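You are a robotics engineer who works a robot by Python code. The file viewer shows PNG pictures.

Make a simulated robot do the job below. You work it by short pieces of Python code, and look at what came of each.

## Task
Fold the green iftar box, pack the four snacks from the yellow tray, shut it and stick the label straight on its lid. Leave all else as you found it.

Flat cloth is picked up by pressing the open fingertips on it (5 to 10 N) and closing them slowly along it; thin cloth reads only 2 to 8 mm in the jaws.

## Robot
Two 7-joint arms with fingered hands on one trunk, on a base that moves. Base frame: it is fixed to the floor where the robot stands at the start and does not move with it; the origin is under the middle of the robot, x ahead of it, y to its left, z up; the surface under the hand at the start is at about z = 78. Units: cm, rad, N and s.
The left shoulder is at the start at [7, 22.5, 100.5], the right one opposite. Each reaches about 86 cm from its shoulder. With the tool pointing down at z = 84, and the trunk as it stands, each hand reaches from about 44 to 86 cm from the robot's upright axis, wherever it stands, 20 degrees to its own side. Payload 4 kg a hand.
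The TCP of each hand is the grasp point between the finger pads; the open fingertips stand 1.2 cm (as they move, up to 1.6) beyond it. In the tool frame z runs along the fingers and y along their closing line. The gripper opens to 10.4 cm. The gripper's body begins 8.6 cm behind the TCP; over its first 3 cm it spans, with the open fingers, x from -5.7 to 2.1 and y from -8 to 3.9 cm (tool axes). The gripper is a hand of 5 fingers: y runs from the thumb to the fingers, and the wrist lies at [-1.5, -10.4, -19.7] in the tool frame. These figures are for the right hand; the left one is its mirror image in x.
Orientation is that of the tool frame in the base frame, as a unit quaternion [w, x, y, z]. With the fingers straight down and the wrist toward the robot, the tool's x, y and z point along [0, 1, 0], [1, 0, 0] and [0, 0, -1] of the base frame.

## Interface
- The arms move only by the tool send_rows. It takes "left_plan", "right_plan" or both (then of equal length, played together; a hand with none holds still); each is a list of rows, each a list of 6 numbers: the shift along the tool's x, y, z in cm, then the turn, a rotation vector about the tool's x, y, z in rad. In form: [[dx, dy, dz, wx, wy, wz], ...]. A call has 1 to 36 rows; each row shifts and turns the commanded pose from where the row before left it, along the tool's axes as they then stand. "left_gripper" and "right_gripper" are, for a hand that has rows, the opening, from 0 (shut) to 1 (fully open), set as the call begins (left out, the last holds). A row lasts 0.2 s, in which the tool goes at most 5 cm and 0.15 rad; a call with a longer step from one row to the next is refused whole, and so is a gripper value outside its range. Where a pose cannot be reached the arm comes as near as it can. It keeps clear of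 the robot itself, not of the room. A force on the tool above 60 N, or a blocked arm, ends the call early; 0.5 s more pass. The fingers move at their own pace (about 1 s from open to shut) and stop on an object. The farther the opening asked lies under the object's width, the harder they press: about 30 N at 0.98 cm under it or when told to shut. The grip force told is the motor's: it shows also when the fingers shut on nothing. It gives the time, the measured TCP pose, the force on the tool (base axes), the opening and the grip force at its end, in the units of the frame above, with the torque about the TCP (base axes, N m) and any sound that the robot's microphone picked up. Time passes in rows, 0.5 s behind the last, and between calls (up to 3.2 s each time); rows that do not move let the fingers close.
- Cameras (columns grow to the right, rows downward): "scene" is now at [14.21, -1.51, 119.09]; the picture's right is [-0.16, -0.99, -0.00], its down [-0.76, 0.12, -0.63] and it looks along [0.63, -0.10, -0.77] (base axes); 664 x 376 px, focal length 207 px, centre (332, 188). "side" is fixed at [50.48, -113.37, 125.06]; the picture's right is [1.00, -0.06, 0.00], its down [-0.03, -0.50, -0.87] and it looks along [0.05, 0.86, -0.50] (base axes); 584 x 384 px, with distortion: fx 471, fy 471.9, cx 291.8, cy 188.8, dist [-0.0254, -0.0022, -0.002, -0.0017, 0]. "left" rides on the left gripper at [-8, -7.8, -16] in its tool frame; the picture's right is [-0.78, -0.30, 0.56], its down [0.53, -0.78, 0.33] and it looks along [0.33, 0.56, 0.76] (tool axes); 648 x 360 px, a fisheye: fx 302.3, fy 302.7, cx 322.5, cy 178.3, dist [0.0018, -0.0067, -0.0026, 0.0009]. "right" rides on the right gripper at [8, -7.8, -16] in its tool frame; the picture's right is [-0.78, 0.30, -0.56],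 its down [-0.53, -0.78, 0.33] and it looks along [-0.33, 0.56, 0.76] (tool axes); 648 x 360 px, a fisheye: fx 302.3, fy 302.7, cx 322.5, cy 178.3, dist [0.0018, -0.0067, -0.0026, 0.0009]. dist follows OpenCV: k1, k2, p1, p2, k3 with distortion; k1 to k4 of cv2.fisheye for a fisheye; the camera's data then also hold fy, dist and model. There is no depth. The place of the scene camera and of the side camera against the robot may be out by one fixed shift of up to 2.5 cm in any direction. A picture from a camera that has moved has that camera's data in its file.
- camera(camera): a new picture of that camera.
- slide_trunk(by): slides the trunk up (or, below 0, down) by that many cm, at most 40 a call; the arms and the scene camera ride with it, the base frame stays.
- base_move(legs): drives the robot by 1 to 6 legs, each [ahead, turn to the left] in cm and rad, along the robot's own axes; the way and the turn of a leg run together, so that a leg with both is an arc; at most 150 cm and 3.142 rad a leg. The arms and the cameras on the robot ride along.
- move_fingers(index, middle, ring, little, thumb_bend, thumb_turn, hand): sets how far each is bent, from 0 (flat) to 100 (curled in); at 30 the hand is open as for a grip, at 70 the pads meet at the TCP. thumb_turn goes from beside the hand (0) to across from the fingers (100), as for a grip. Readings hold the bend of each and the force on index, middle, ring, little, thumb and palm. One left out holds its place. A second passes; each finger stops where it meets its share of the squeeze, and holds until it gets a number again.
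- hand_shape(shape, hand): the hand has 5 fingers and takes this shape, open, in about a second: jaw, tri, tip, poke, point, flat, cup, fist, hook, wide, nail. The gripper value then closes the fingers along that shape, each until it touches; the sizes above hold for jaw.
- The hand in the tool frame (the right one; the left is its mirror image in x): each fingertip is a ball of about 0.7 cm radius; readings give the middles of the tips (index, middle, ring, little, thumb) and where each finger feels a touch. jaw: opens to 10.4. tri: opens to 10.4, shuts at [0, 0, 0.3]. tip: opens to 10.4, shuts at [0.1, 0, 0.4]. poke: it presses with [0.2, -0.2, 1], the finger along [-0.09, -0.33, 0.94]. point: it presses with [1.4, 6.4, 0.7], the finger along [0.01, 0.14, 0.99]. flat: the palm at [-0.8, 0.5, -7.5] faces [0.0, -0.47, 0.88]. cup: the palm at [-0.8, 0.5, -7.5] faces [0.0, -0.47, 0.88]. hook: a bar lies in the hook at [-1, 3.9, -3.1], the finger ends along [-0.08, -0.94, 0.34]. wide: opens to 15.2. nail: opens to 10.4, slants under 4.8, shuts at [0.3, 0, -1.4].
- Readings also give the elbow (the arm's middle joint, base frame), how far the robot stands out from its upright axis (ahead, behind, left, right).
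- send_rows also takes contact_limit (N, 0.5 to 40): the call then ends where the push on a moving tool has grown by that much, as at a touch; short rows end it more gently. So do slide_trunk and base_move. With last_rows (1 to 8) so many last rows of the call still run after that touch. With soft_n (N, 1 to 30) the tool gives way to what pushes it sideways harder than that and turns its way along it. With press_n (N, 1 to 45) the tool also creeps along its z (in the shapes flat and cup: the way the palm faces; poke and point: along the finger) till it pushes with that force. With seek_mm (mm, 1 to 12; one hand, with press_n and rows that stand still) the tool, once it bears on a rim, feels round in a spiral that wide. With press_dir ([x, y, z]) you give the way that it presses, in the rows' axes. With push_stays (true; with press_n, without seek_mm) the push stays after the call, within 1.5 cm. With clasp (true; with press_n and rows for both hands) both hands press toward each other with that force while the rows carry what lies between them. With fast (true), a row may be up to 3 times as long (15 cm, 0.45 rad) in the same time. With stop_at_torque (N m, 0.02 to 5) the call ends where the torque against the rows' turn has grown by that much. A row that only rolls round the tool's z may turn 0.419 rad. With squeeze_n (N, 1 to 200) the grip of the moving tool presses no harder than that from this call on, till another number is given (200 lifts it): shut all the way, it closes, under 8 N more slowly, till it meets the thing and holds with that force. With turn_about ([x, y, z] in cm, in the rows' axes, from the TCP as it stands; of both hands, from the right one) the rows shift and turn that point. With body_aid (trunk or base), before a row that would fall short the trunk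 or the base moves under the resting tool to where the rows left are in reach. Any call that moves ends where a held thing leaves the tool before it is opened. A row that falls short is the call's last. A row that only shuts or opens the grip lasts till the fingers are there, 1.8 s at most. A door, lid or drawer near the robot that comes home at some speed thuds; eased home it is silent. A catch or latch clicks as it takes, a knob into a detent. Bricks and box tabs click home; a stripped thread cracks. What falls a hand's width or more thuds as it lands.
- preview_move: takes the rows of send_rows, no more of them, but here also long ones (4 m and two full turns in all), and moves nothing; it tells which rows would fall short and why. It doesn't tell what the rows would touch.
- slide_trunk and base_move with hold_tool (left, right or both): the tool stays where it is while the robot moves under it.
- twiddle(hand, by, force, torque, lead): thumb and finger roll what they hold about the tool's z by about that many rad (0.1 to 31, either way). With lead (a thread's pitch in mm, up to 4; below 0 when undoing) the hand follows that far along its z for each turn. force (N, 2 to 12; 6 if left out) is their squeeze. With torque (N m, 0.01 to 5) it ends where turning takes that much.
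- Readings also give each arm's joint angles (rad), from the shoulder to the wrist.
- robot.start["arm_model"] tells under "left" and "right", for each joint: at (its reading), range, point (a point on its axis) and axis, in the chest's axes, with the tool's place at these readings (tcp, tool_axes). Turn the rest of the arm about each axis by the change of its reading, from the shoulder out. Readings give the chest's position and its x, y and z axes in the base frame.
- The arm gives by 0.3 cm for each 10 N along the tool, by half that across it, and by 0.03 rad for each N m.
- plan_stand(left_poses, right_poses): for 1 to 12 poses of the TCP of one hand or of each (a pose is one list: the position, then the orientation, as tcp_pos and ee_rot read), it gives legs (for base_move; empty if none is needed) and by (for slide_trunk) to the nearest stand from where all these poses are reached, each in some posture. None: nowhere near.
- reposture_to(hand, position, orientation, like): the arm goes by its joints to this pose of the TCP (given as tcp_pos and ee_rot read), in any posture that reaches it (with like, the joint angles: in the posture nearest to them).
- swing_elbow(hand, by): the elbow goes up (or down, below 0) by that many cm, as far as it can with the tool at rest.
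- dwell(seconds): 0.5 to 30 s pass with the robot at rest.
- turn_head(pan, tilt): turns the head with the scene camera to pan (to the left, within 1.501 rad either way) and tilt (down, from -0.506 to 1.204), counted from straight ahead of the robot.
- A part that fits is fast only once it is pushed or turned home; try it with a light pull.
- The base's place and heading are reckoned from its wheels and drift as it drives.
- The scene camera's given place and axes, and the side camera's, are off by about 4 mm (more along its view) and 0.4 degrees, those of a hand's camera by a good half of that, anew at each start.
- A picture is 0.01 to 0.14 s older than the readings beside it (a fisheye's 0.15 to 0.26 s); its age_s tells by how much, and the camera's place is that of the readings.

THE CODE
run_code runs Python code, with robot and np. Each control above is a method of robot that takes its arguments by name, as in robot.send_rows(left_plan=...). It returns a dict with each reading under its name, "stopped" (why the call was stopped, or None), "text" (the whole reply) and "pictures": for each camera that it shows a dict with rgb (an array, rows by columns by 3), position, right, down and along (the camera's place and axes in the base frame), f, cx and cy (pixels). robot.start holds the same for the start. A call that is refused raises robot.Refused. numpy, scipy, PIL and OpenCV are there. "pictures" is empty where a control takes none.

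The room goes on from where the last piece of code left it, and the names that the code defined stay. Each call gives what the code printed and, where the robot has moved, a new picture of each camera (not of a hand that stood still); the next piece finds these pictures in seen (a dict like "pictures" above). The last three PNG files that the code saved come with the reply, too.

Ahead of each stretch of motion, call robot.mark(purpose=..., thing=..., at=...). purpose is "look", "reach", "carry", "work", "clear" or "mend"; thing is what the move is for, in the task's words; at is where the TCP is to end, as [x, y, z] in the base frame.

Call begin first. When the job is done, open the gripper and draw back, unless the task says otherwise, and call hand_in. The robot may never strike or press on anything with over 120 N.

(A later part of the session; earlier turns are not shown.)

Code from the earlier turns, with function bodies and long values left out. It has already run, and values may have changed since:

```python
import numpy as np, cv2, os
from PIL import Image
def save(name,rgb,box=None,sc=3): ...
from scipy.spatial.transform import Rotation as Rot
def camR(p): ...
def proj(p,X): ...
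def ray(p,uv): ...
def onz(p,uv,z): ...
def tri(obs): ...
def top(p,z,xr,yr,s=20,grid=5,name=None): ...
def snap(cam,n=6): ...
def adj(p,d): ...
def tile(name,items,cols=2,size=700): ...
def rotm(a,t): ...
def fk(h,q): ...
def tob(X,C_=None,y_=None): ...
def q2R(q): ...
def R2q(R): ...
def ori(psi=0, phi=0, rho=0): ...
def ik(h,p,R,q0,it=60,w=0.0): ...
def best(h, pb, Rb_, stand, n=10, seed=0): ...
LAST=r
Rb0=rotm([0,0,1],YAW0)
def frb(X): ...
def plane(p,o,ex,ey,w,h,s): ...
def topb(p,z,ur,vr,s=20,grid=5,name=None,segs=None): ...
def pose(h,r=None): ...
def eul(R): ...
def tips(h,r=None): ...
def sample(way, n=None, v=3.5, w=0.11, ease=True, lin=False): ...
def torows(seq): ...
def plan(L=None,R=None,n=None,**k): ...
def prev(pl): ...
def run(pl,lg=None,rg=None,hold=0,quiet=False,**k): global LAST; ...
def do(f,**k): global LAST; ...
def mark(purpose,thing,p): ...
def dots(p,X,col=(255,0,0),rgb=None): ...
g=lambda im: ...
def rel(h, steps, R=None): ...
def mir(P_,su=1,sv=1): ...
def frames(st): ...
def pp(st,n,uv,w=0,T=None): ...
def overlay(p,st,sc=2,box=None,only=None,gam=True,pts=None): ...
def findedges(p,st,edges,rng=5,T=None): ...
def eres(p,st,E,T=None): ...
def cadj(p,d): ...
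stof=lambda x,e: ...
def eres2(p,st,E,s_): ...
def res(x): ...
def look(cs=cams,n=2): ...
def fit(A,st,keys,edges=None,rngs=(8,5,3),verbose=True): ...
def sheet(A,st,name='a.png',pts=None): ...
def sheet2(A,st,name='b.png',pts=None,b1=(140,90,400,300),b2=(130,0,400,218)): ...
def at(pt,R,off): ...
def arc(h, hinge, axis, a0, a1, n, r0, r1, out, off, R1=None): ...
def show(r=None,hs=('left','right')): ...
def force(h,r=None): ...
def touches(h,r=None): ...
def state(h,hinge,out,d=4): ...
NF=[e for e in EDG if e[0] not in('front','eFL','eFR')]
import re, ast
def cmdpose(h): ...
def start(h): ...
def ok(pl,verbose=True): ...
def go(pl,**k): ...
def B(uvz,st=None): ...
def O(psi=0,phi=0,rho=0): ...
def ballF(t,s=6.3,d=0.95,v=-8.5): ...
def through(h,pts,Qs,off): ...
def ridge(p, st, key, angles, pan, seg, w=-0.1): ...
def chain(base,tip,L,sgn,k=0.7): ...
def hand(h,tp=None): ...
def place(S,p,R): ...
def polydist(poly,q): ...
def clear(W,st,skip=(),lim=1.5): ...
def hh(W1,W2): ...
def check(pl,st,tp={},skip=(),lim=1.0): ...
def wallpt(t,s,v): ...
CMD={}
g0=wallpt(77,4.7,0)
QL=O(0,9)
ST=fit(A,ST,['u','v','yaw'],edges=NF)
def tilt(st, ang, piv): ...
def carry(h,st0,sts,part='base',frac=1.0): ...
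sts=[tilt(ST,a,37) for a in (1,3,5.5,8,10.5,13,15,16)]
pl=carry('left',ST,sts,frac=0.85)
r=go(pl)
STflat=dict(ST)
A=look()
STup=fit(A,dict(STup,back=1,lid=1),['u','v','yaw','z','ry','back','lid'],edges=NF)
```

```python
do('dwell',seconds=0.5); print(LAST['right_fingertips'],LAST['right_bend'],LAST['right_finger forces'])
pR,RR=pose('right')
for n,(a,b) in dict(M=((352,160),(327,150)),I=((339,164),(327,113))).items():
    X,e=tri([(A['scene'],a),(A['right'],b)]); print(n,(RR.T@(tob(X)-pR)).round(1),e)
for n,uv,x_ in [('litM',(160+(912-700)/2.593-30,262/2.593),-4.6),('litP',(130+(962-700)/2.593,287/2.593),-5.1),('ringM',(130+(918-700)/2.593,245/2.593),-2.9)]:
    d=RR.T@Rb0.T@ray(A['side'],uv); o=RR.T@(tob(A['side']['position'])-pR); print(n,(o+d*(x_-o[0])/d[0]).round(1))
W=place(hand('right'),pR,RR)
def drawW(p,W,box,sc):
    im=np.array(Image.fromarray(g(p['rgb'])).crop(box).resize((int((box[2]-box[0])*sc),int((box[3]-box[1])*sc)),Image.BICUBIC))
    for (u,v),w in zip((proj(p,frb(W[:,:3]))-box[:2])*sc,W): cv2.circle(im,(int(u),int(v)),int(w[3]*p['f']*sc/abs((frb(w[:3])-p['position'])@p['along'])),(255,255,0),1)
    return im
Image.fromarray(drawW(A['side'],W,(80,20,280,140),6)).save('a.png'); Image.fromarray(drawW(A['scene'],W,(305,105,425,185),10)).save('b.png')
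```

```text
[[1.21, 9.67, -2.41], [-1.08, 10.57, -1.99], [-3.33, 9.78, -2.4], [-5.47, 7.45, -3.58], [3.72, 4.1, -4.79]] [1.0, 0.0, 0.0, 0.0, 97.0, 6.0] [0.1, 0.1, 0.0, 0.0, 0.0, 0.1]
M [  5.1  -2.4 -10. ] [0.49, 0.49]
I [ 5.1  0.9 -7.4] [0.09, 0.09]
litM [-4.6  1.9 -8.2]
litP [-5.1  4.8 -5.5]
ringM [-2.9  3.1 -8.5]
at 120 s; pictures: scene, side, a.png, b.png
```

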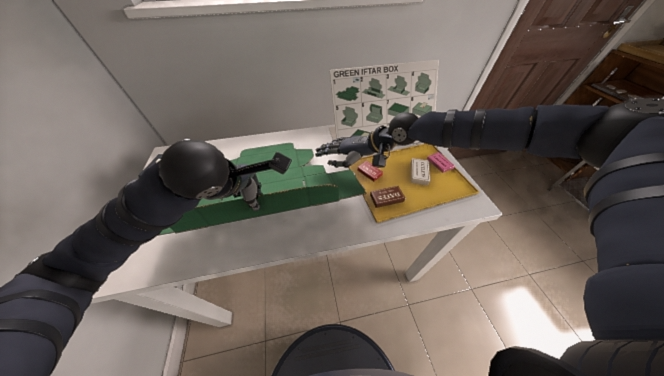

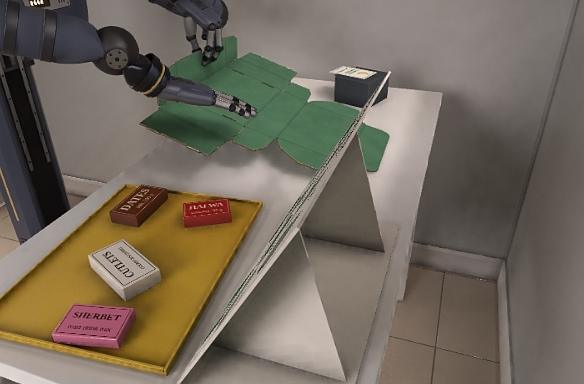

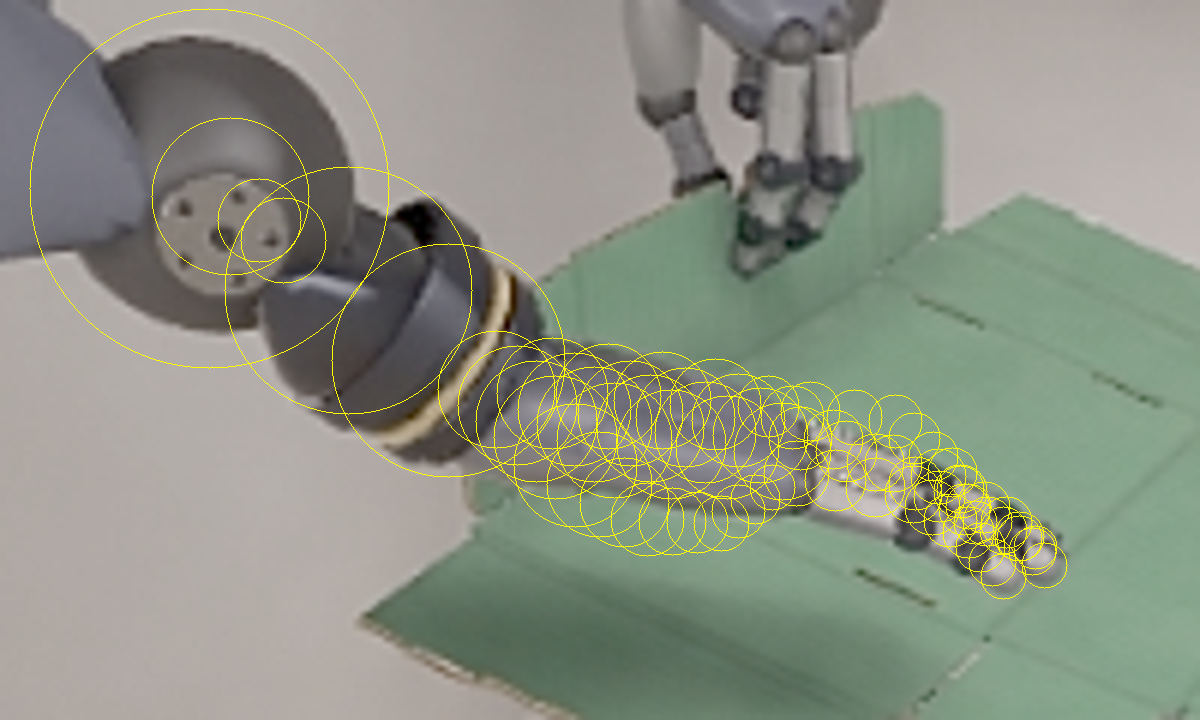

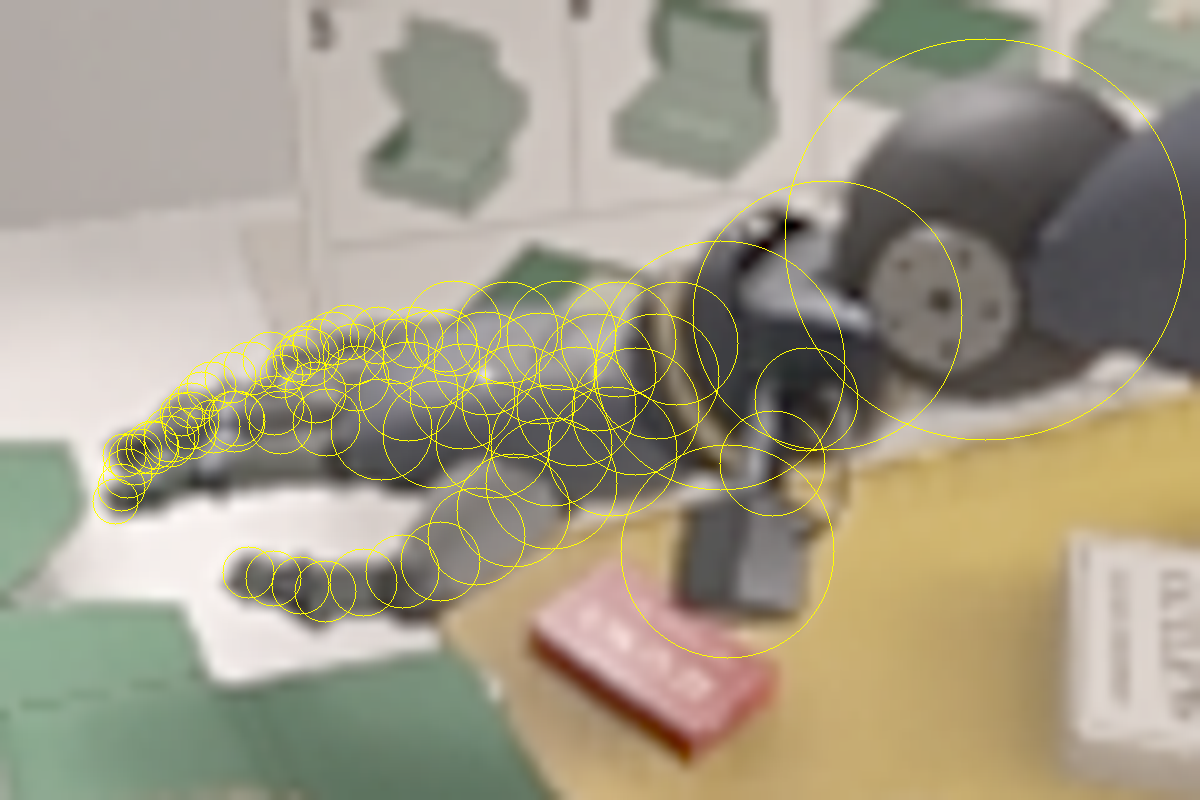

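```python
def hand(h,tp=None):
    tp=np.array(LAST[h+'_fingertips'] if tp is None else tp,float).copy(); m=1 if h=='right' else -1; tp[:,0]*=m; S=[]
    for i,(b,L) in enumerate([((0.9,3.2,-8.3),(4.2,2.6,1.9)),((-1.1,3.5,-8.5),(4.6,2.9,2.0)),((-2.8,3.0,-8.5),(4.4,2.8,1.9)),((-4.4,1.9,-8.2),(3.5,2.0,1.7)),((0,-2.8,-9),(3.9,3.4,2.3))]):
        c=chain(b,tp[i],L,1 if i<4 else -1,0.7 if i<4 else 1.5); rr=[0.95,0.85,0.8,0.72] if i<4 else [1.8,1.15,0.9,0.75]
        if i==4 and tp[4,0]>3: c=[np.array(x_) for x_ in ([1.2,-3,-9.5],[4.2,-0.5,-7.3],[4.5,2.3,-5.7],tp[4])]
        for j in range(3):
            for t in (0,0.33,0.67): S.append((*(c[j]*(1-t)+c[j+1]*t),rr[j]*(1-t)+rr[j+1]*t,i))
        S.append((*c[3],rr[3],i))
    for x_ in (-4.2,-2.6,-1,0.8):
        for t in (0,0.25,0.5,0.75,1): S.append((x_,-4.2+t*6.2,-11.6+t*2.7,1.7-0.35*t,5))
    S+=[(-1.5,-5.8,-13.6,3.1,6),(-1.5,-7.8,-16.2,3.0,6),(-1.5,-10.4,-19.7,3.9,6),(8.2,-8.3,-16.8,2.0,7),(5,-8.3,-16.8,1.0,7),(2.5,-8.3,-16.8,1.0,7)]
    S=np.array(S); S[:,0]*=m; return S
mid=np.array([-1.08,10.57,-1.99]); SR=hand('right'); STup['front']=68
print(pp(STup,'flR',[(22,-17.5),(27.7,-17.5),(19.7,-16.3)],w=-0.22).round(1))
for psi,phi,U,V in [(55,12,23.5,-14.5),(62,12,23.5,-14.8),(70,12,23,-14.8),(62,15,22.5,-14.5),(50,15,23,-14)]:
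    Q=O(psi,phi); d=rotm([0,0,1],np.radians(psi))@np.array([1.,0,0]); t=np.array([U,V,0.85])
    print(psi,phi,clear(place(SR,at(B(t),Q,mid),Q),STup),clear(place(SR,at(B(t-4.5*d),Q,mid),Q),STup))
    print(ok(plan(R=[(at(B(t-5*d+[0,0,7]),Q,mid),Q),(at(B(t-4.5*d),Q,mid),Q),(at(B(t),Q,mid),Q)])))
```

```text
[[ 14.5 -15.6   3.6]
 [ 20.  -15.2   2.2]
 [ 12.2 -14.5   4.2]]
55 12 {'inR': (0.0, 'cam'), 'flR': (0.1, 'middle'), 'table': (0.4, 'middle')} {'inR': (1.3, 'cam'), 'table': (0.4, 'middle')}
True
62 12 {'inR': (1.3, 'cam'), 'flR': (0.0, 'middle'), 'table': (0.4, 'middle')} {'table': (0.4, 'middle')}
True
70 12 {'flR': (0.2, 'middle'), 'table': (0.4, 'middle')} {'halwa': (1.0, 'thumb'), 'table': (0.4, 'middle'), 'board': (2.3, 'little')}
PREVIEW: right hand would fall short: row 7, 8, 9 (row 7: the arm is stretched; short by 2.2 cm and 0.0 rad; the last pose is in reach with the trunk moved by -5.0 cm; with body_aid the robot looks for a place from which the rows are in reach)
False
62 15 {'inR': (0.4, 'cam'), 'flR': (0.6, 'middle'), 'table': (0.4, 'middle')} {'tray': (1.3, 'thumb'), 'halwa': (1.2, 'thumb'), 'table': (0.4, 'middle')}
True
50 15 {'eBR': (0.3, 'palm'), 'inR': (-1.6, 'cam'), 'flR': (0.4, 'middle'), 'table': (0.4, 'middle')} {'inR': (-1.0, 'cam'), 'halwa': (1.5, 'wrist'), 'table': (0.4, 'middle')}
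True
at 120 s; pictures: scene, side
```

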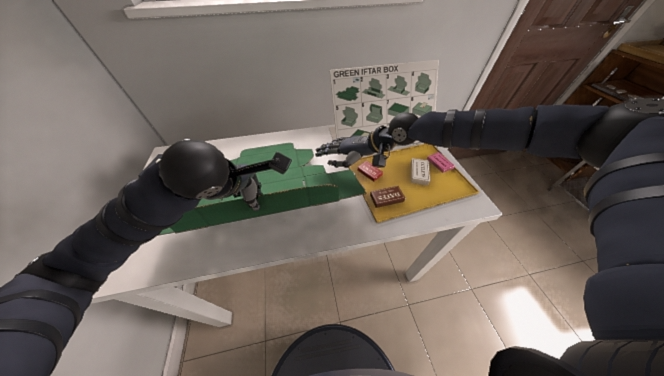

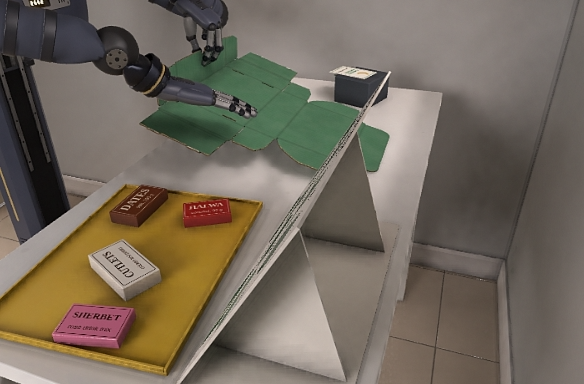

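```python
Q=O(63,13); d=rotm([0,0,1],np.radians(63))@np.array([1.,0,0]); t=np.array([23.3,-14.7,0.8])
mark('reach','green iftar box: lid from below',at(B(t),Q,mid))
pl=plan(R=[(at(B((18,-20.5,10.5)),O(60,11),mid),O(60,11)),(at(B(t-5.2*d+[0,0,3.2]),Q,mid),Q),(at(B(t-4.2*d),Q,mid),Q),(at(B(t),Q,mid),Q)],v=2.5); check(pl,STup,skip=('table',))
r=go(pl)
A=look(); sheet(A,STup)
```

```text
11 {'r': {'flR': (0.2, 'middle')}} 
t: 122.2
right p [ 10.31 -21.42  -3.71] eul [66.8 12.9  0.4] F [ 0.6 -0.1  0.3] w 5.03 ff [0.0, 0.0, 0.1, 0.1, 0.0, 0.1] q [1.14, 0.2, -1.38, 0.35, 2.29, -0.92, -1.5] el [-22. -38.  25.]
   tips [[12.73, -12.78, 0.81], [15.22, -12.79, 0.58], [16.85, -14.49, 0.8], [17.92, -17.64, 1.4], [8.08, -17.28, 1.9]] touch {}
at 122 s; pictures: scene, right, side, a.png
```

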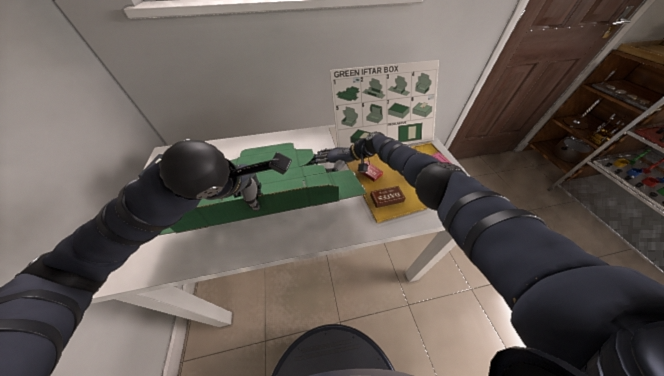

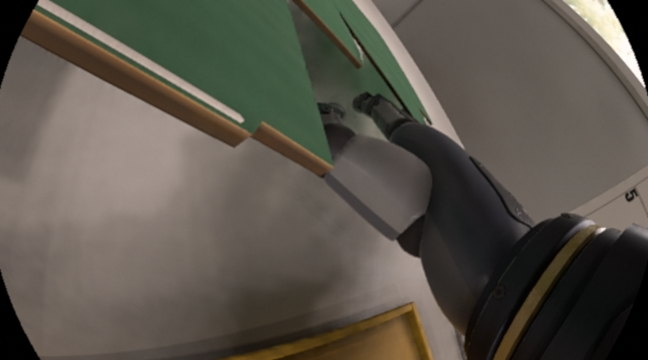

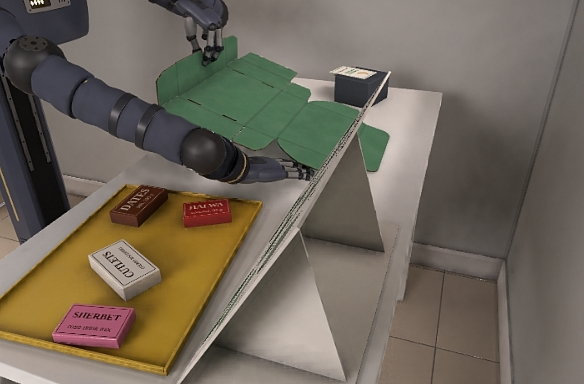

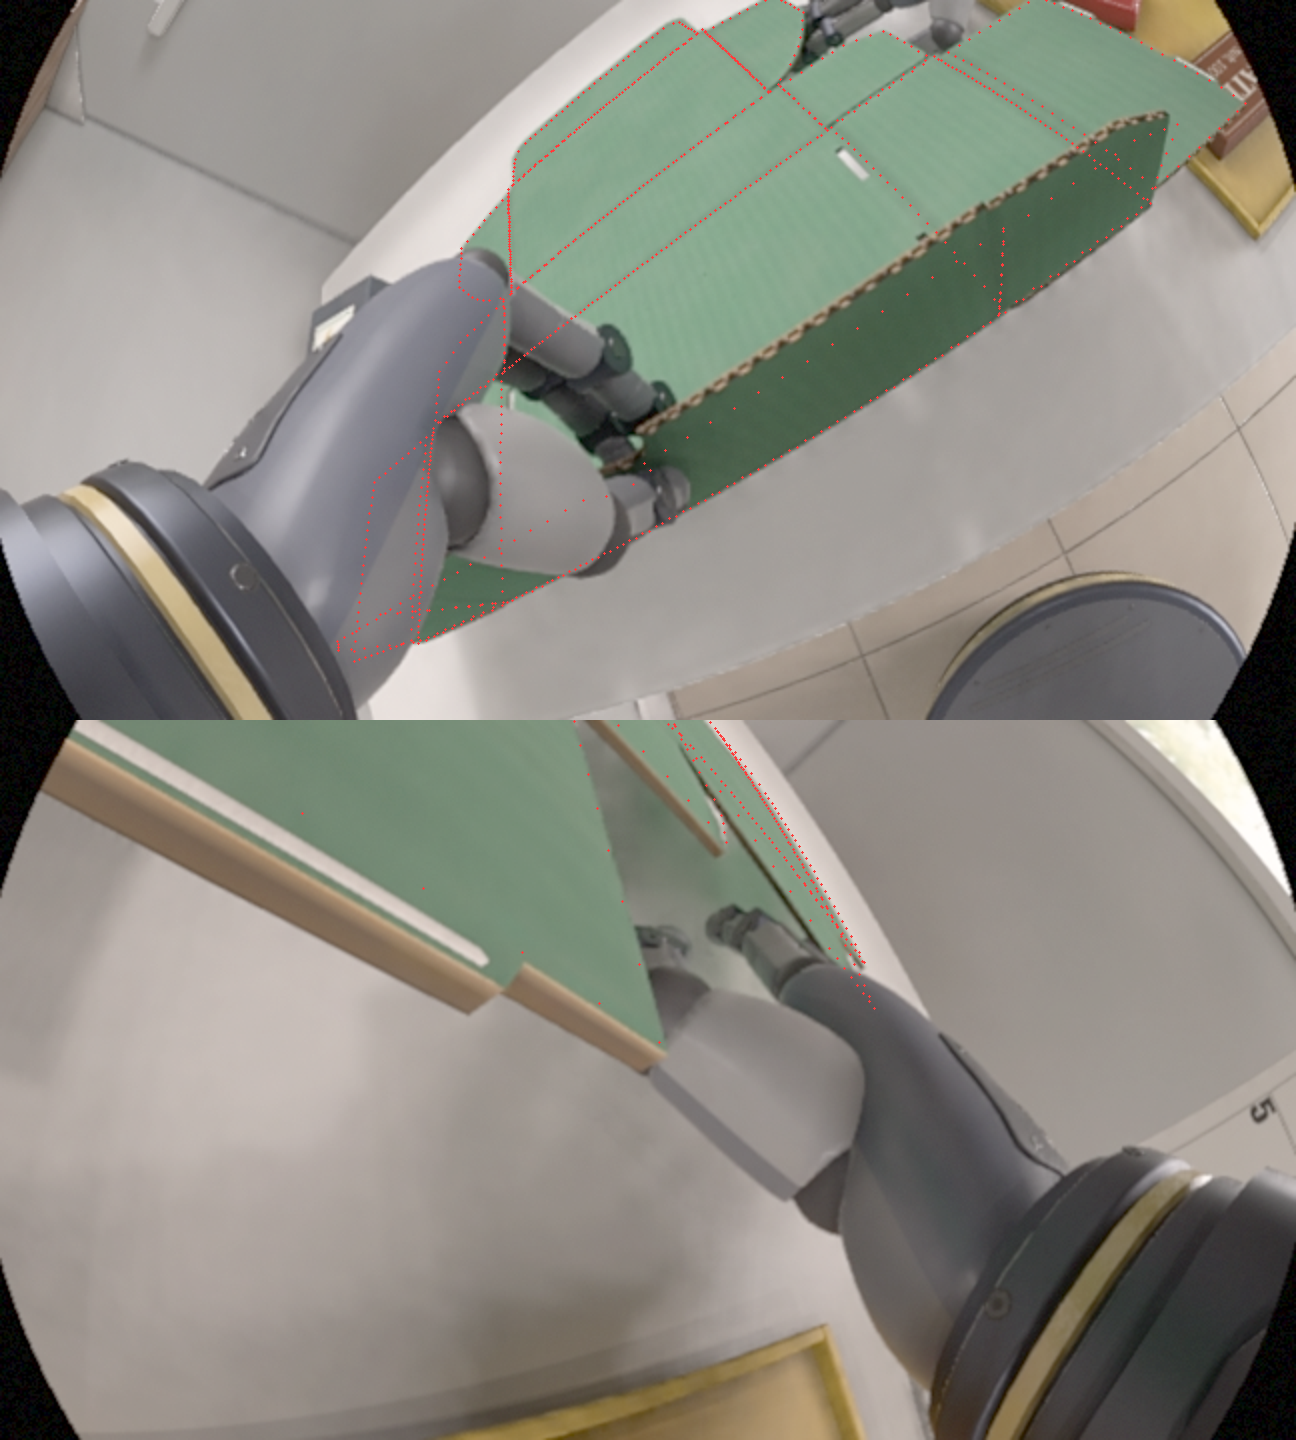

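```python
ST=dict(STflat)
def plane_state(h,zc,uc=23.5):
    a=np.degrees(np.arcsin((h-zc)/(uc+7.96))); s_=tilt(ST,a,-7.96); s_['z']+=h; s_['u']+=1.8*(h/12.4)**2; return s_
n=8; Lp=sample([start('left'),(g0+[0,0,0.05],QL)],n=n); Q1=O(66,23)
Rp=sample([start('right'),(at(B((23.3,-13.8,2.4)),Q1,mid),Q1)],n=n); pl={'left':Lp,'right':Rp}
sts=[plane_state(Lp[i][0][2]-g0[2],3.3+0.9*i/n) for i in range(1,n+1)]
check({'right':Rp},sts,skip=('table',),lim=1.2); print(ok(pl))
```

```text
1 {'r': {'flR': (0.0, 'middle')}} 
2 {'r': {'flR': (-0.1, 'middle')}} 
3 {'r': {'flR': (-0.2, 'middle')}} 
4 {'r': {'eBR': (1.0, 'thumb'), 'flR': (-0.4, 'middle')}} 
5 {'r': {'eBR': (0.6, 'thumb'), 'flR': (-0.6, 'middle')}} 
6 {'r': {'eBR': (0.4, 'thumb'), 'flR': (-0.8, 'middle')}} 
7 {'r': {'eBR': (0.3, 'thumb'), 'flR': (-0.8, 'middle')}} 
8 {'r': {'eBR': (0.3, 'thumb'), 'flR': (-0.8, 'middle'), 'halwa': (1.1, 'wrist')}} 
True
at 122 s; pictures: scene, side
```

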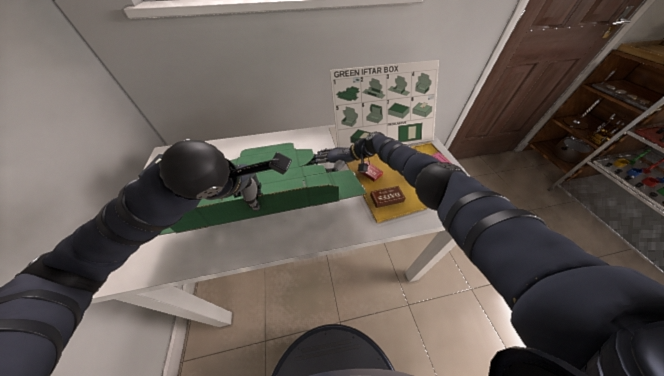

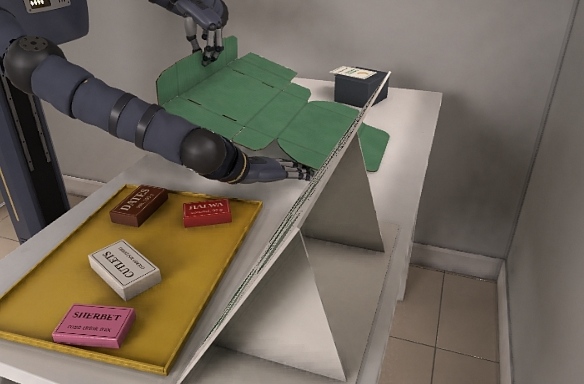

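```python
Q1=O(68,19); Rp=sample([start('right'),(at(B((23.8,-14.2,2.3)),Q1,mid),Q1)],n=n); pl={'left':Lp,'right':Rp}
check({'right':Rp},sts,skip=('table','flR'),lim=1.0)
mark('work','green iftar box: set the near end down',g0)
r=go(pl)
A=look(); s2=fit(A,plane_state(0,4.3),['u','v','yaw','z','ry','rx'],edges=NF); sheet(A,s2); sheet2(A,s2)
```

```text
5 {'r': {'eBR': (0.8, 'thumb')}} 
6 {'r': {'eBR': (0.9, 'thumb')}} 
t: 124.3
left p [-17.88  -0.22   4.49] eul [3.8 9.5 0.2] F [0.5 0.3 0.7] w 0.02 ff [10.3, 7.8, 0.0, 0.0, 17.9, 0.0] q [0.74, 0.68, -1.38, 2.34, 0.04, -1.71, 1.47] el [-34.  31.  19.]
   tips [[-17.18, -0.96, 4.18], [-17.45, 0.84, 4.2], [-19.58, 2.19, 10.84], [-19.89, 3.42, 11.43], [-18.54, -0.24, 4.12]] touch {0: [-17.6, -1.16, 4.19], 1: [-17.8, 0.78, 4.02], 4: [-18.13, -0.14, 4.27]}
right p [ 10.16 -20.91  -3.14] eul [69.1 16.2  0.3] F [-0.   0.3 -0.8] w 5.02 ff [0.1, 0.6, 0.1, 0.1, 0.0, 0.0] q [1.16, 0.12, -1.47, 0.16, 2.49, -1.03, -1.68] el [-22. -35.  25.]
   tips [[12.13, -12.45, 1.89], [14.7, -12.3, 1.64], [16.31, -13.99, 1.89], [17.49, -17.13, 2.35], [7.64, -17.17, 2.63]] touch {1: [13.67, -14.28, 3.82]}
{'u': -9.08, 'v': 0.37, 'yaw': 5.74, 'z': 1.16, 'ry': -7.15, 'rx': -0.8} {'left': (17, 0.76), 'right': (3, 0.57), 'side': (29, 1.08), 'scene': (54, 0.49)}
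at 124 s; pictures: scene, right, left, side, a.png, b.png
```

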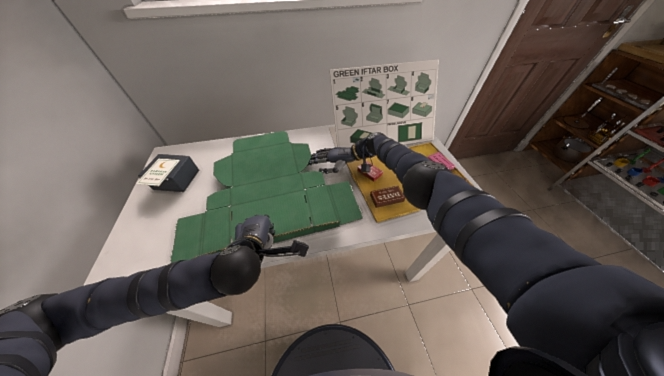

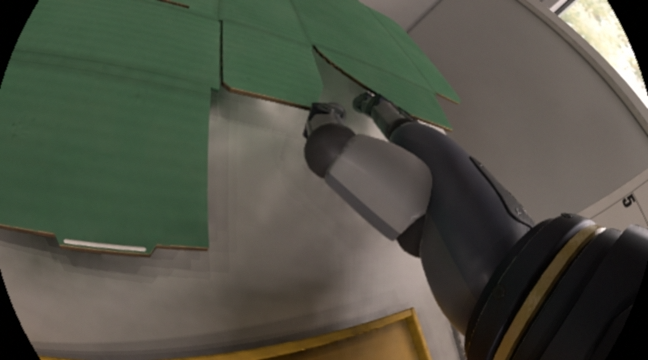

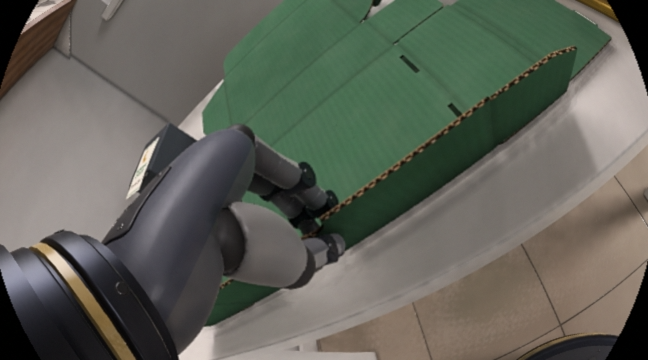

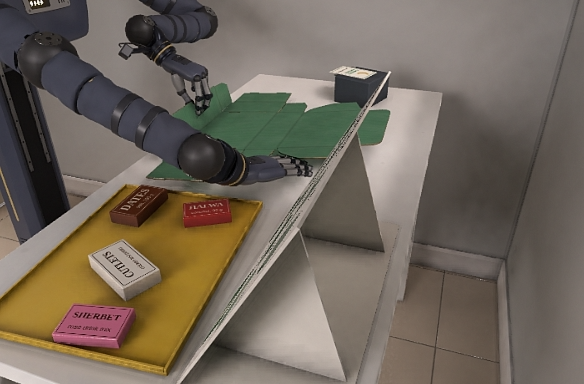

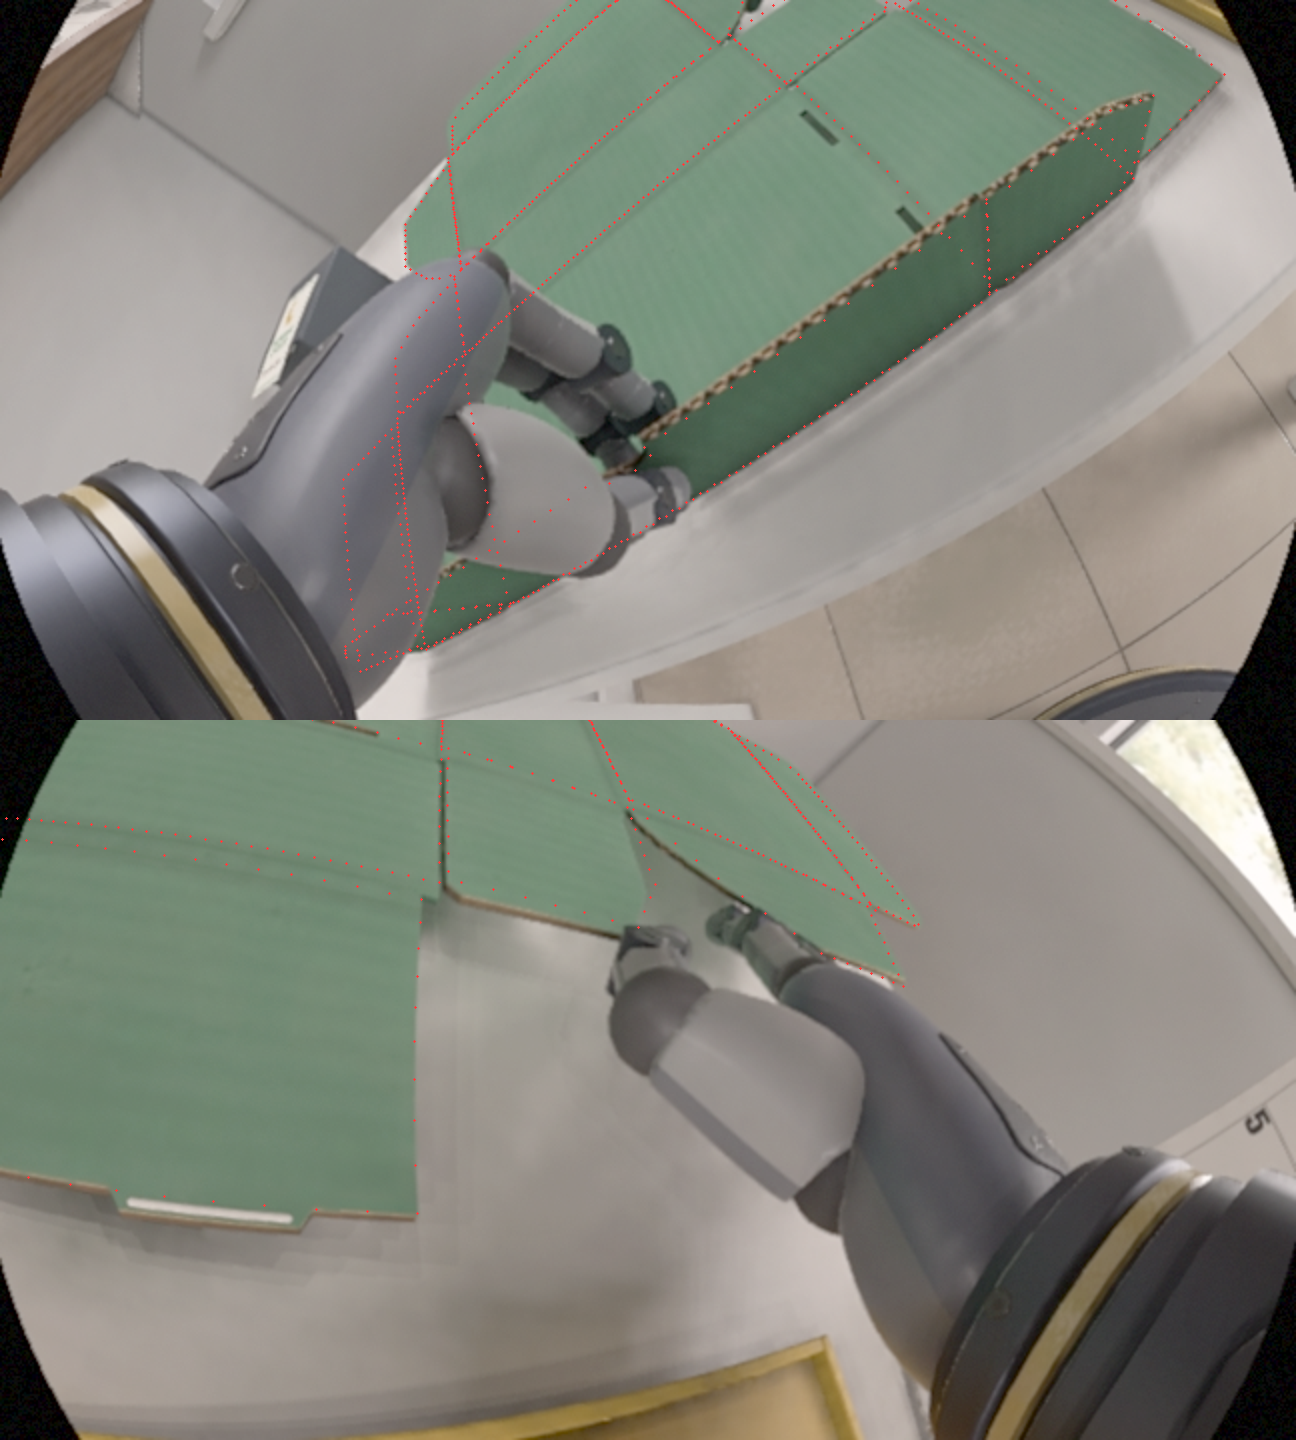

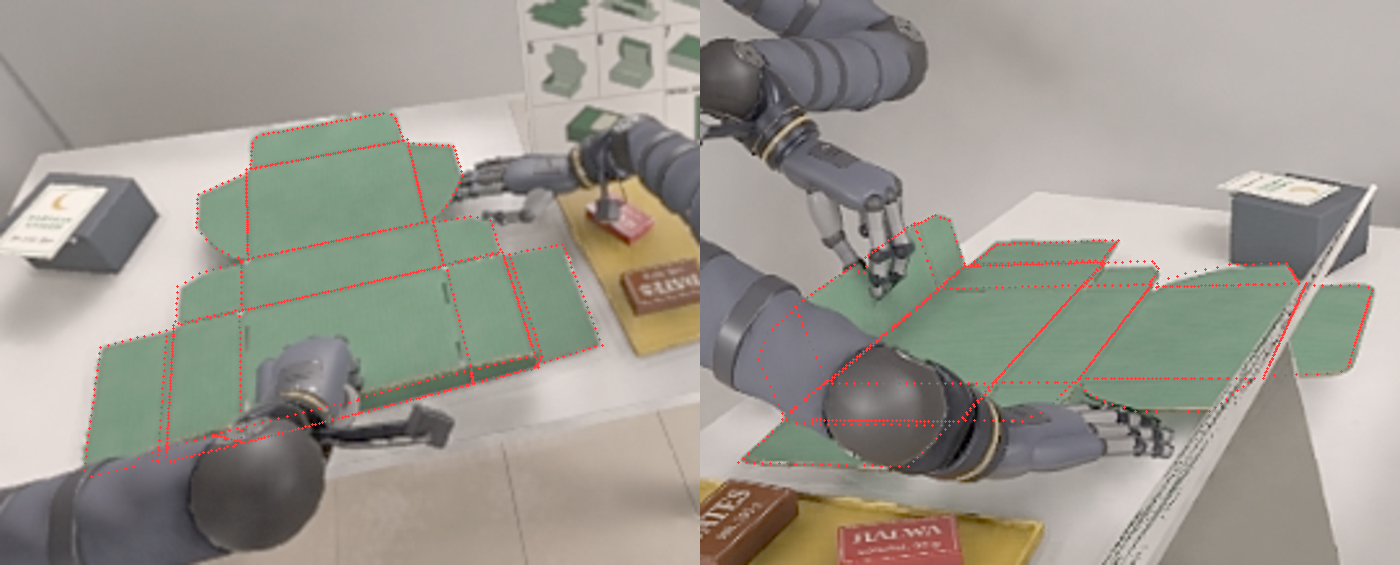

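```python
mark('work','green iftar box: lid from below',(9,-21,0))
do('slide_trunk',by=-6,hold_tool='both'); CMD={}; show()
ST.update(yaw=5.7,u=-9.0,v=0.37)
Q1=O(68,32); Rp=sample([start('right'),(at(B((23.3,-13.9,3.6)),O(66,24),mid),O(66,24)),(at(B((23.2,-13.0,5.4)),Q1,mid),Q1)],n=6)
check({'right':Rp},[plane_state(0,z) for z in np.linspace(4.3,6.8,6)],skip=('table',),lim=1.2); print(ok({'right':Rp}))
```

```text
t: 124.9 | right hand out of reach, approached as far as the arm can: row 1
left p [-17.86  -0.21   4.49] eul [3.8 9.3 0.2] F [-0.8  1.2  0.6] w 0.02 ff [10.2, 7.7, 0.0, 0.0, 18.0, 0.1] q [0.74, 0.68, -1.38, 2.34, 0.04, -1.71, 1.47] el [-34.  31.  19.]
   tips [[-17.17, -0.95, 4.18], [-17.43, 0.85, 4.2], [-19.54, 2.2, 10.85], [-19.85, 3.43, 11.43], [-18.52, -0.24, 4.12]] touch {0: [-17.59, -1.07, 4.16], 1: [-17.81, 0.75, 4.16], 4: [-18.04, -0.13, 4.25]}
right p [ 10.17 -20.86  -3.11] eul [69.1 16.2  0.4] F [-0.6 -0.3 -0.4] w 5.01 ff [0.1, 0.6, 0.0, 0.0, 0.0, 0.0] q [1.16, 0.12, -1.47, 0.16, 2.49, -1.03, -1.68] el [-22. -35.  25.]
   tips [[12.15, -12.4, 1.91], [14.72, -12.25, 1.66], [16.33, -13.94, 1.91], [17.51, -17.08, 2.37], [7.53, -17.14, 2.56]] touch {1: [13.69, -14.27, 3.79]}
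1 {'r': {'eBR': (0.2, 'thumb'), 'flR': (-0.4, 'middle')}} 
2 {'r': {'eBR': (0.3, 'thumb'), 'flR': (-0.8, 'middle')}} 
3 {'r': {'eBR': (0.5, 'thumb'), 'flR': (-0.9, 'middle')}} 
4 {'r': {'eBR': (0.5, 'thumb'), 'flR': (-0.9, 'index')}} 
5 {'r': {'eBR': (0.5, 'thumb'), 'flR': (-0.9, 'index')}} 
6 {'r': {'lid': (1.2, 'index'), 'eBR': (0.5, 'thumb'), 'flR': (-0.9, 'index')}} 
PREVIEW: right hand would fall short: row 1, 2, 3, 4, 5 (row 1: the arm is stretched; short by 0.7 cm and 0.035 rad; the last pose is in reach with the trunk moved by -10.0 cm; with body_aid the robot looks for a place from which the rows are in reach)
False
at 125 s; pictures: scene, side
```

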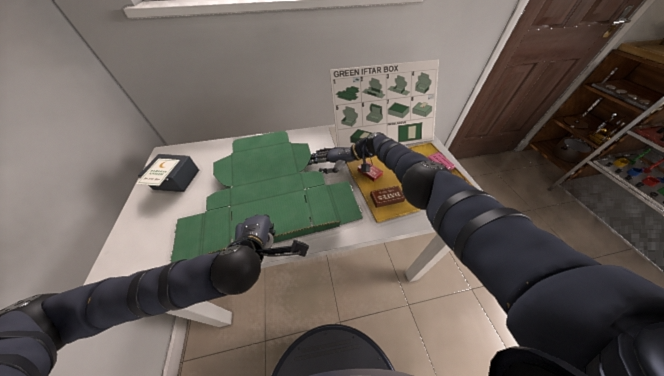

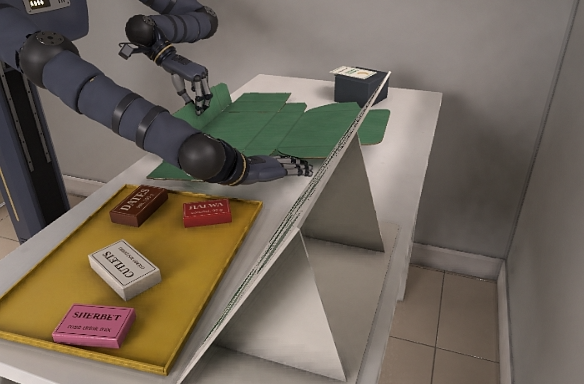

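```python
def cmdpose(h):
    t=robot.preview_move(**{h+'_plan':[[0.]*6]})['text']; m=re.search(h+r' fingertips at the last pose[^:]*: (\[\[.*?\]\])',t)
    X=tob(np.array(ast.literal_eval(m.group(1)))); p,R=pose(h); Y=tips(h)
    D=Rot.align_vectors(X-X.mean(0),Y-Y.mean(0))[0]
    if D.magnitude()<np.radians(2): return p+(X-Y).mean(0),R
    D=D.as_matrix(); return D@(p-Y.mean(0))+X.mean(0),D@R
c=cmdpose('right'); print(c[0],eul(c[1]),pl['right'][-1][0],eul(pl['right'][-1][1]))
CMD['right']=pl['right'][-1]
for psi in (60,56,52):
    Q1=O(psi,30); Qm=O(psi,23); Rp=sample([start('right'),(at(B((23.3,-13.9,3.4)),Qm,mid),Qm),(at(B((23.6,-13.0,5.4)),Q1,mid),Q1)],n=6)
    print(psi); check({'right':Rp},[plane_state(0,z) for z in np.linspace(4.4,7.4,6)],skip=('table',),lim=1.2); print(ok({'right':Rp}))
```

```text
[ 10.24094078 -20.86435831  -3.11084724] [69.1316476  16.20546274  0.41730032] [ 11.82969724 -20.79112861  -3.02283736] [7.17492060e+01 1.90000000e+01 1.27222187e-14]
60
1 {'r': {'eBR': (0.6, 'thumb'), 'flR': (-0.5, 'middle')}} 
2 {'r': {'eBR': (-0.0, 'thumb'), 'flR': (-0.7, 'middle')}} 
3 {'r': {'eBR': (-0.4, 'thumb'), 'flR': (-0.5, 'index')}} 
4 {'r': {'eBR': (-0.6, 'thumb'), 'flR': (-0.8, 'index')}} 
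5 {'r': {'eBR': (-0.5, 'thumb'), 'flR': (-0.8, 'index')}} 
6 {'r': {'eBR': (-0.3, 'thumb'), 'flR': (-0.7, 'index')}} 
True
56
1 {'r': {'eBR': (0.4, 'thumb'), 'flR': (-0.5, 'middle')}} 
2 {'r': {'eBR': (-0.3, 'thumb'), 'flR': (-0.5, 'middle')}} 
3 {'r': {'eBR': (-0.8, 'thumb'), 'flR': (-0.4, 'middle')}} 
4 {'r': {'eBR': (-0.9, 'thumb'), 'flR': (-0.6, 'index')}} 
5 {'r': {'eBR': (-1.0, 'thumb'), 'flR': (-0.7, 'middle')}} 
6 {'r': {'lid': (1.2, 'index'), 'eBR': (-0.8, 'thumb'), 'flR': (-0.8, 'index')}} 
True
52
1 {'r': {'eBR': (0.3, 'thumb'), 'flR': (-0.4, 'middle')}} 
2 {'r': {'eBR': (-0.6, 'thumb'), 'flR': (-0.4, 'middle')}} 
3 {'r': {'eBR': (-1.0, 'thumb'), 'flR': (-0.3, 'middle')}} 
4 {'r': {'eBR': (-1.2, 'thumb'), 'flR': (-0.4, 'index')}} 
5 {'r': {'eBR': (-1.0, 'thumb'), 'flR': (-0.7, 'middle')}} 
6 {'r': {'lid': (1.1, 'index'), 'eBR': (-1.1, 'thumb'), 'flR': (-0.9, 'index')}} 
True
at 125 s; pictures: scene, side
```

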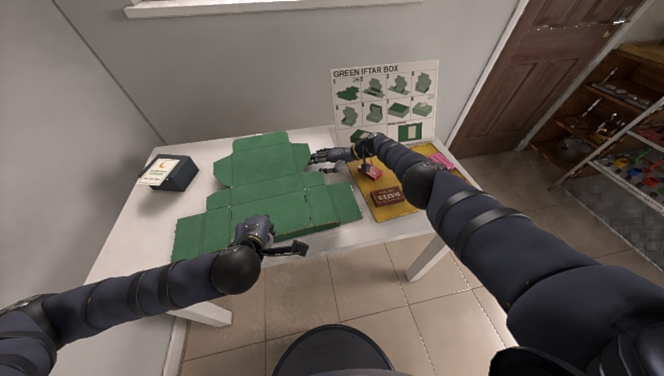

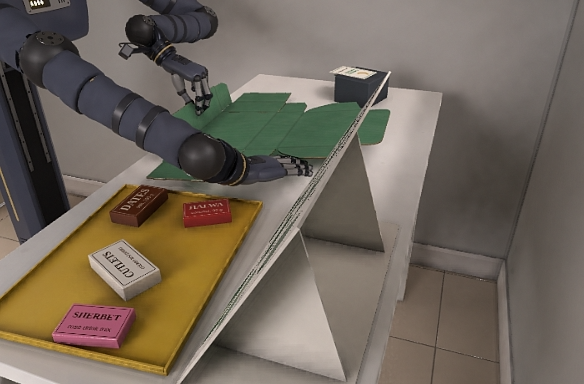

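```python
pm,Rm=pose('right'); tgt=(at(pm+Rm@mid,ori(66.5,17),mid),ori(66.5,17))
t=robot.preview_move(right_plan=torows([CMD['right'],tgt]))['text']; print(t)
X=tob(np.array(ast.literal_eval(re.search(r'(\[\[.*?\]\])',t).group(1)))); print(X.round(2), (tgt[0]+tgt[1]@mid).round(2))
```

```text
every row is in reach
right fingertips at the last pose, as now bent (base frame): [[53.9, -27.2, 79.8], [56.2, -28.3, 79.5], [56.8, -30.5, 79.8], [56.3, -33.9, 80.4], [47.7, -28.9, 80.6]]
[[ 11.01 -12.3    1.4 ]
 [ 13.56 -12.31   1.1 ]
 [ 15.04 -14.04   1.4 ]
 [ 16.05 -17.33   2.  ]
 [  6.13 -16.49   2.2 ]] [ 14.63 -12.3    1.74]
at 125 s; pictures: scene, side
```

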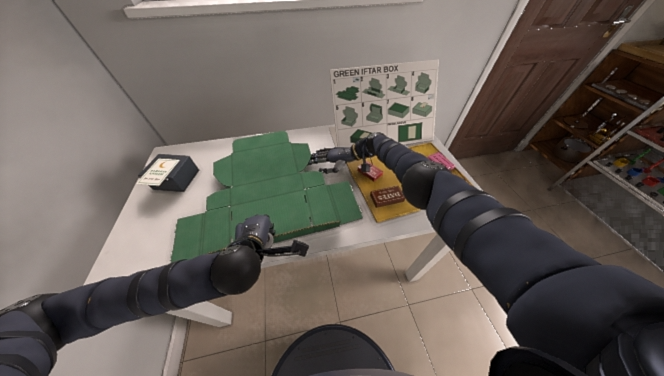

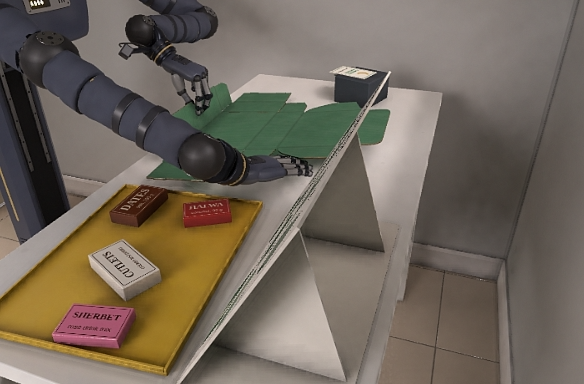

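```python
CMD={}; tgt=(at(pm+Rm@mid+[0,0,0.2],ori(66.8,17),mid),ori(66.8,17))
r=go(plan(R=[tgt],n=2),quiet=True)
do('slide_trunk',by=-7,hold_tool='both'); CMD={}; show(); print(LAST['chest position'])
Q1=O(67,30); Qm=O(65,23); Rp=sample([start('right'),(at(B((23.6,-13.9,3.5)),Qm,mid),Qm),(at(B((23.7,-13.0,5.4)),Q1,mid),Q1)],n=6)
check({'right':Rp},[plane_state(0,z) for z in np.linspace(4.4,7.4,6)],skip=('table',),lim=1.2); print(ok({'right':Rp}))
```

```text
t: 128.1 | stopped: the held thing left the tool; the commanded pose is now the measured one
left p [-17.99  -0.16   4.54] eul [3.9 9.2 0.3] F [-0.3  0.4  0.4] w 0.02 ff [11.5, 7.1, 0.1, 0.0, 19.0, 0.0] q [0.83, 0.64, -1.25, 2.45, 0.22, -1.88, 1.41] el [-32.  30.  13.]
   tips [[-17.36, -1.12, 4.27], [-17.69, 0.86, 4.35], [-19.66, 2.24, 10.9], [-19.97, 3.47, 11.49], [-18.65, -0.09, 4.19]] touch {0: [-17.83, -1.05, 4.28], 1: [-18.06, 0.83, 4.26], 4: [-18.14, -0.09, 4.12]}
right p [  9.88 -20.71  -3.09] eul [67.  17.2  0.1] F [ 0.2 -0.4  0.6] w 5.08 ff [0.0, 0.6, 0.0, 0.1, 0.1, 0.0] q [1.22, 0.42, -1.46, 0.78, 2.3, -0.8, -1.3] el [-24. -45.  21.]
   tips [[12.1, -12.4, 2.08], [14.68, -12.34, 1.86], [16.23, -14.09, 2.1], [17.29, -17.28, 2.53], [7.33, -16.84, 3.11]] touch {1: [13.83, -13.77, 3.72]}
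[-9.0, 4.36, 109.71]
1 {'r': {'eBR': (-0.2, 'thumb'), 'flR': (-0.4, 'middle')}} 
2 {'r': {'eBR': (0.3, 'thumb'), 'flR': (-0.7, 'middle')}} 
3 {'r': {'eBR': (0.6, 'thumb'), 'flR': (-0.6, 'index')}} 
4 {'r': {'eBR': (0.8, 'thumb'), 'flR': (-0.8, 'index')}} 
5 {'r': {'eBR': (0.9, 'thumb'), 'flR': (-0.7, 'index')}} 
6 {'r': {'eBR': (0.9, 'thumb'), 'flR': (-0.5, 'index')}} 
PREVIEW: right hand would fall short: row 6 (row 6: joint 4 at its end (1 is at the shoulder); short by 0.5 cm and 0.035 rad; the last pose is in reach with the trunk moved by -5.0 cm; with body_aid the robot looks for a place from which the rows are in reach)
False
at 128 s; pictures: scene, right, side
```

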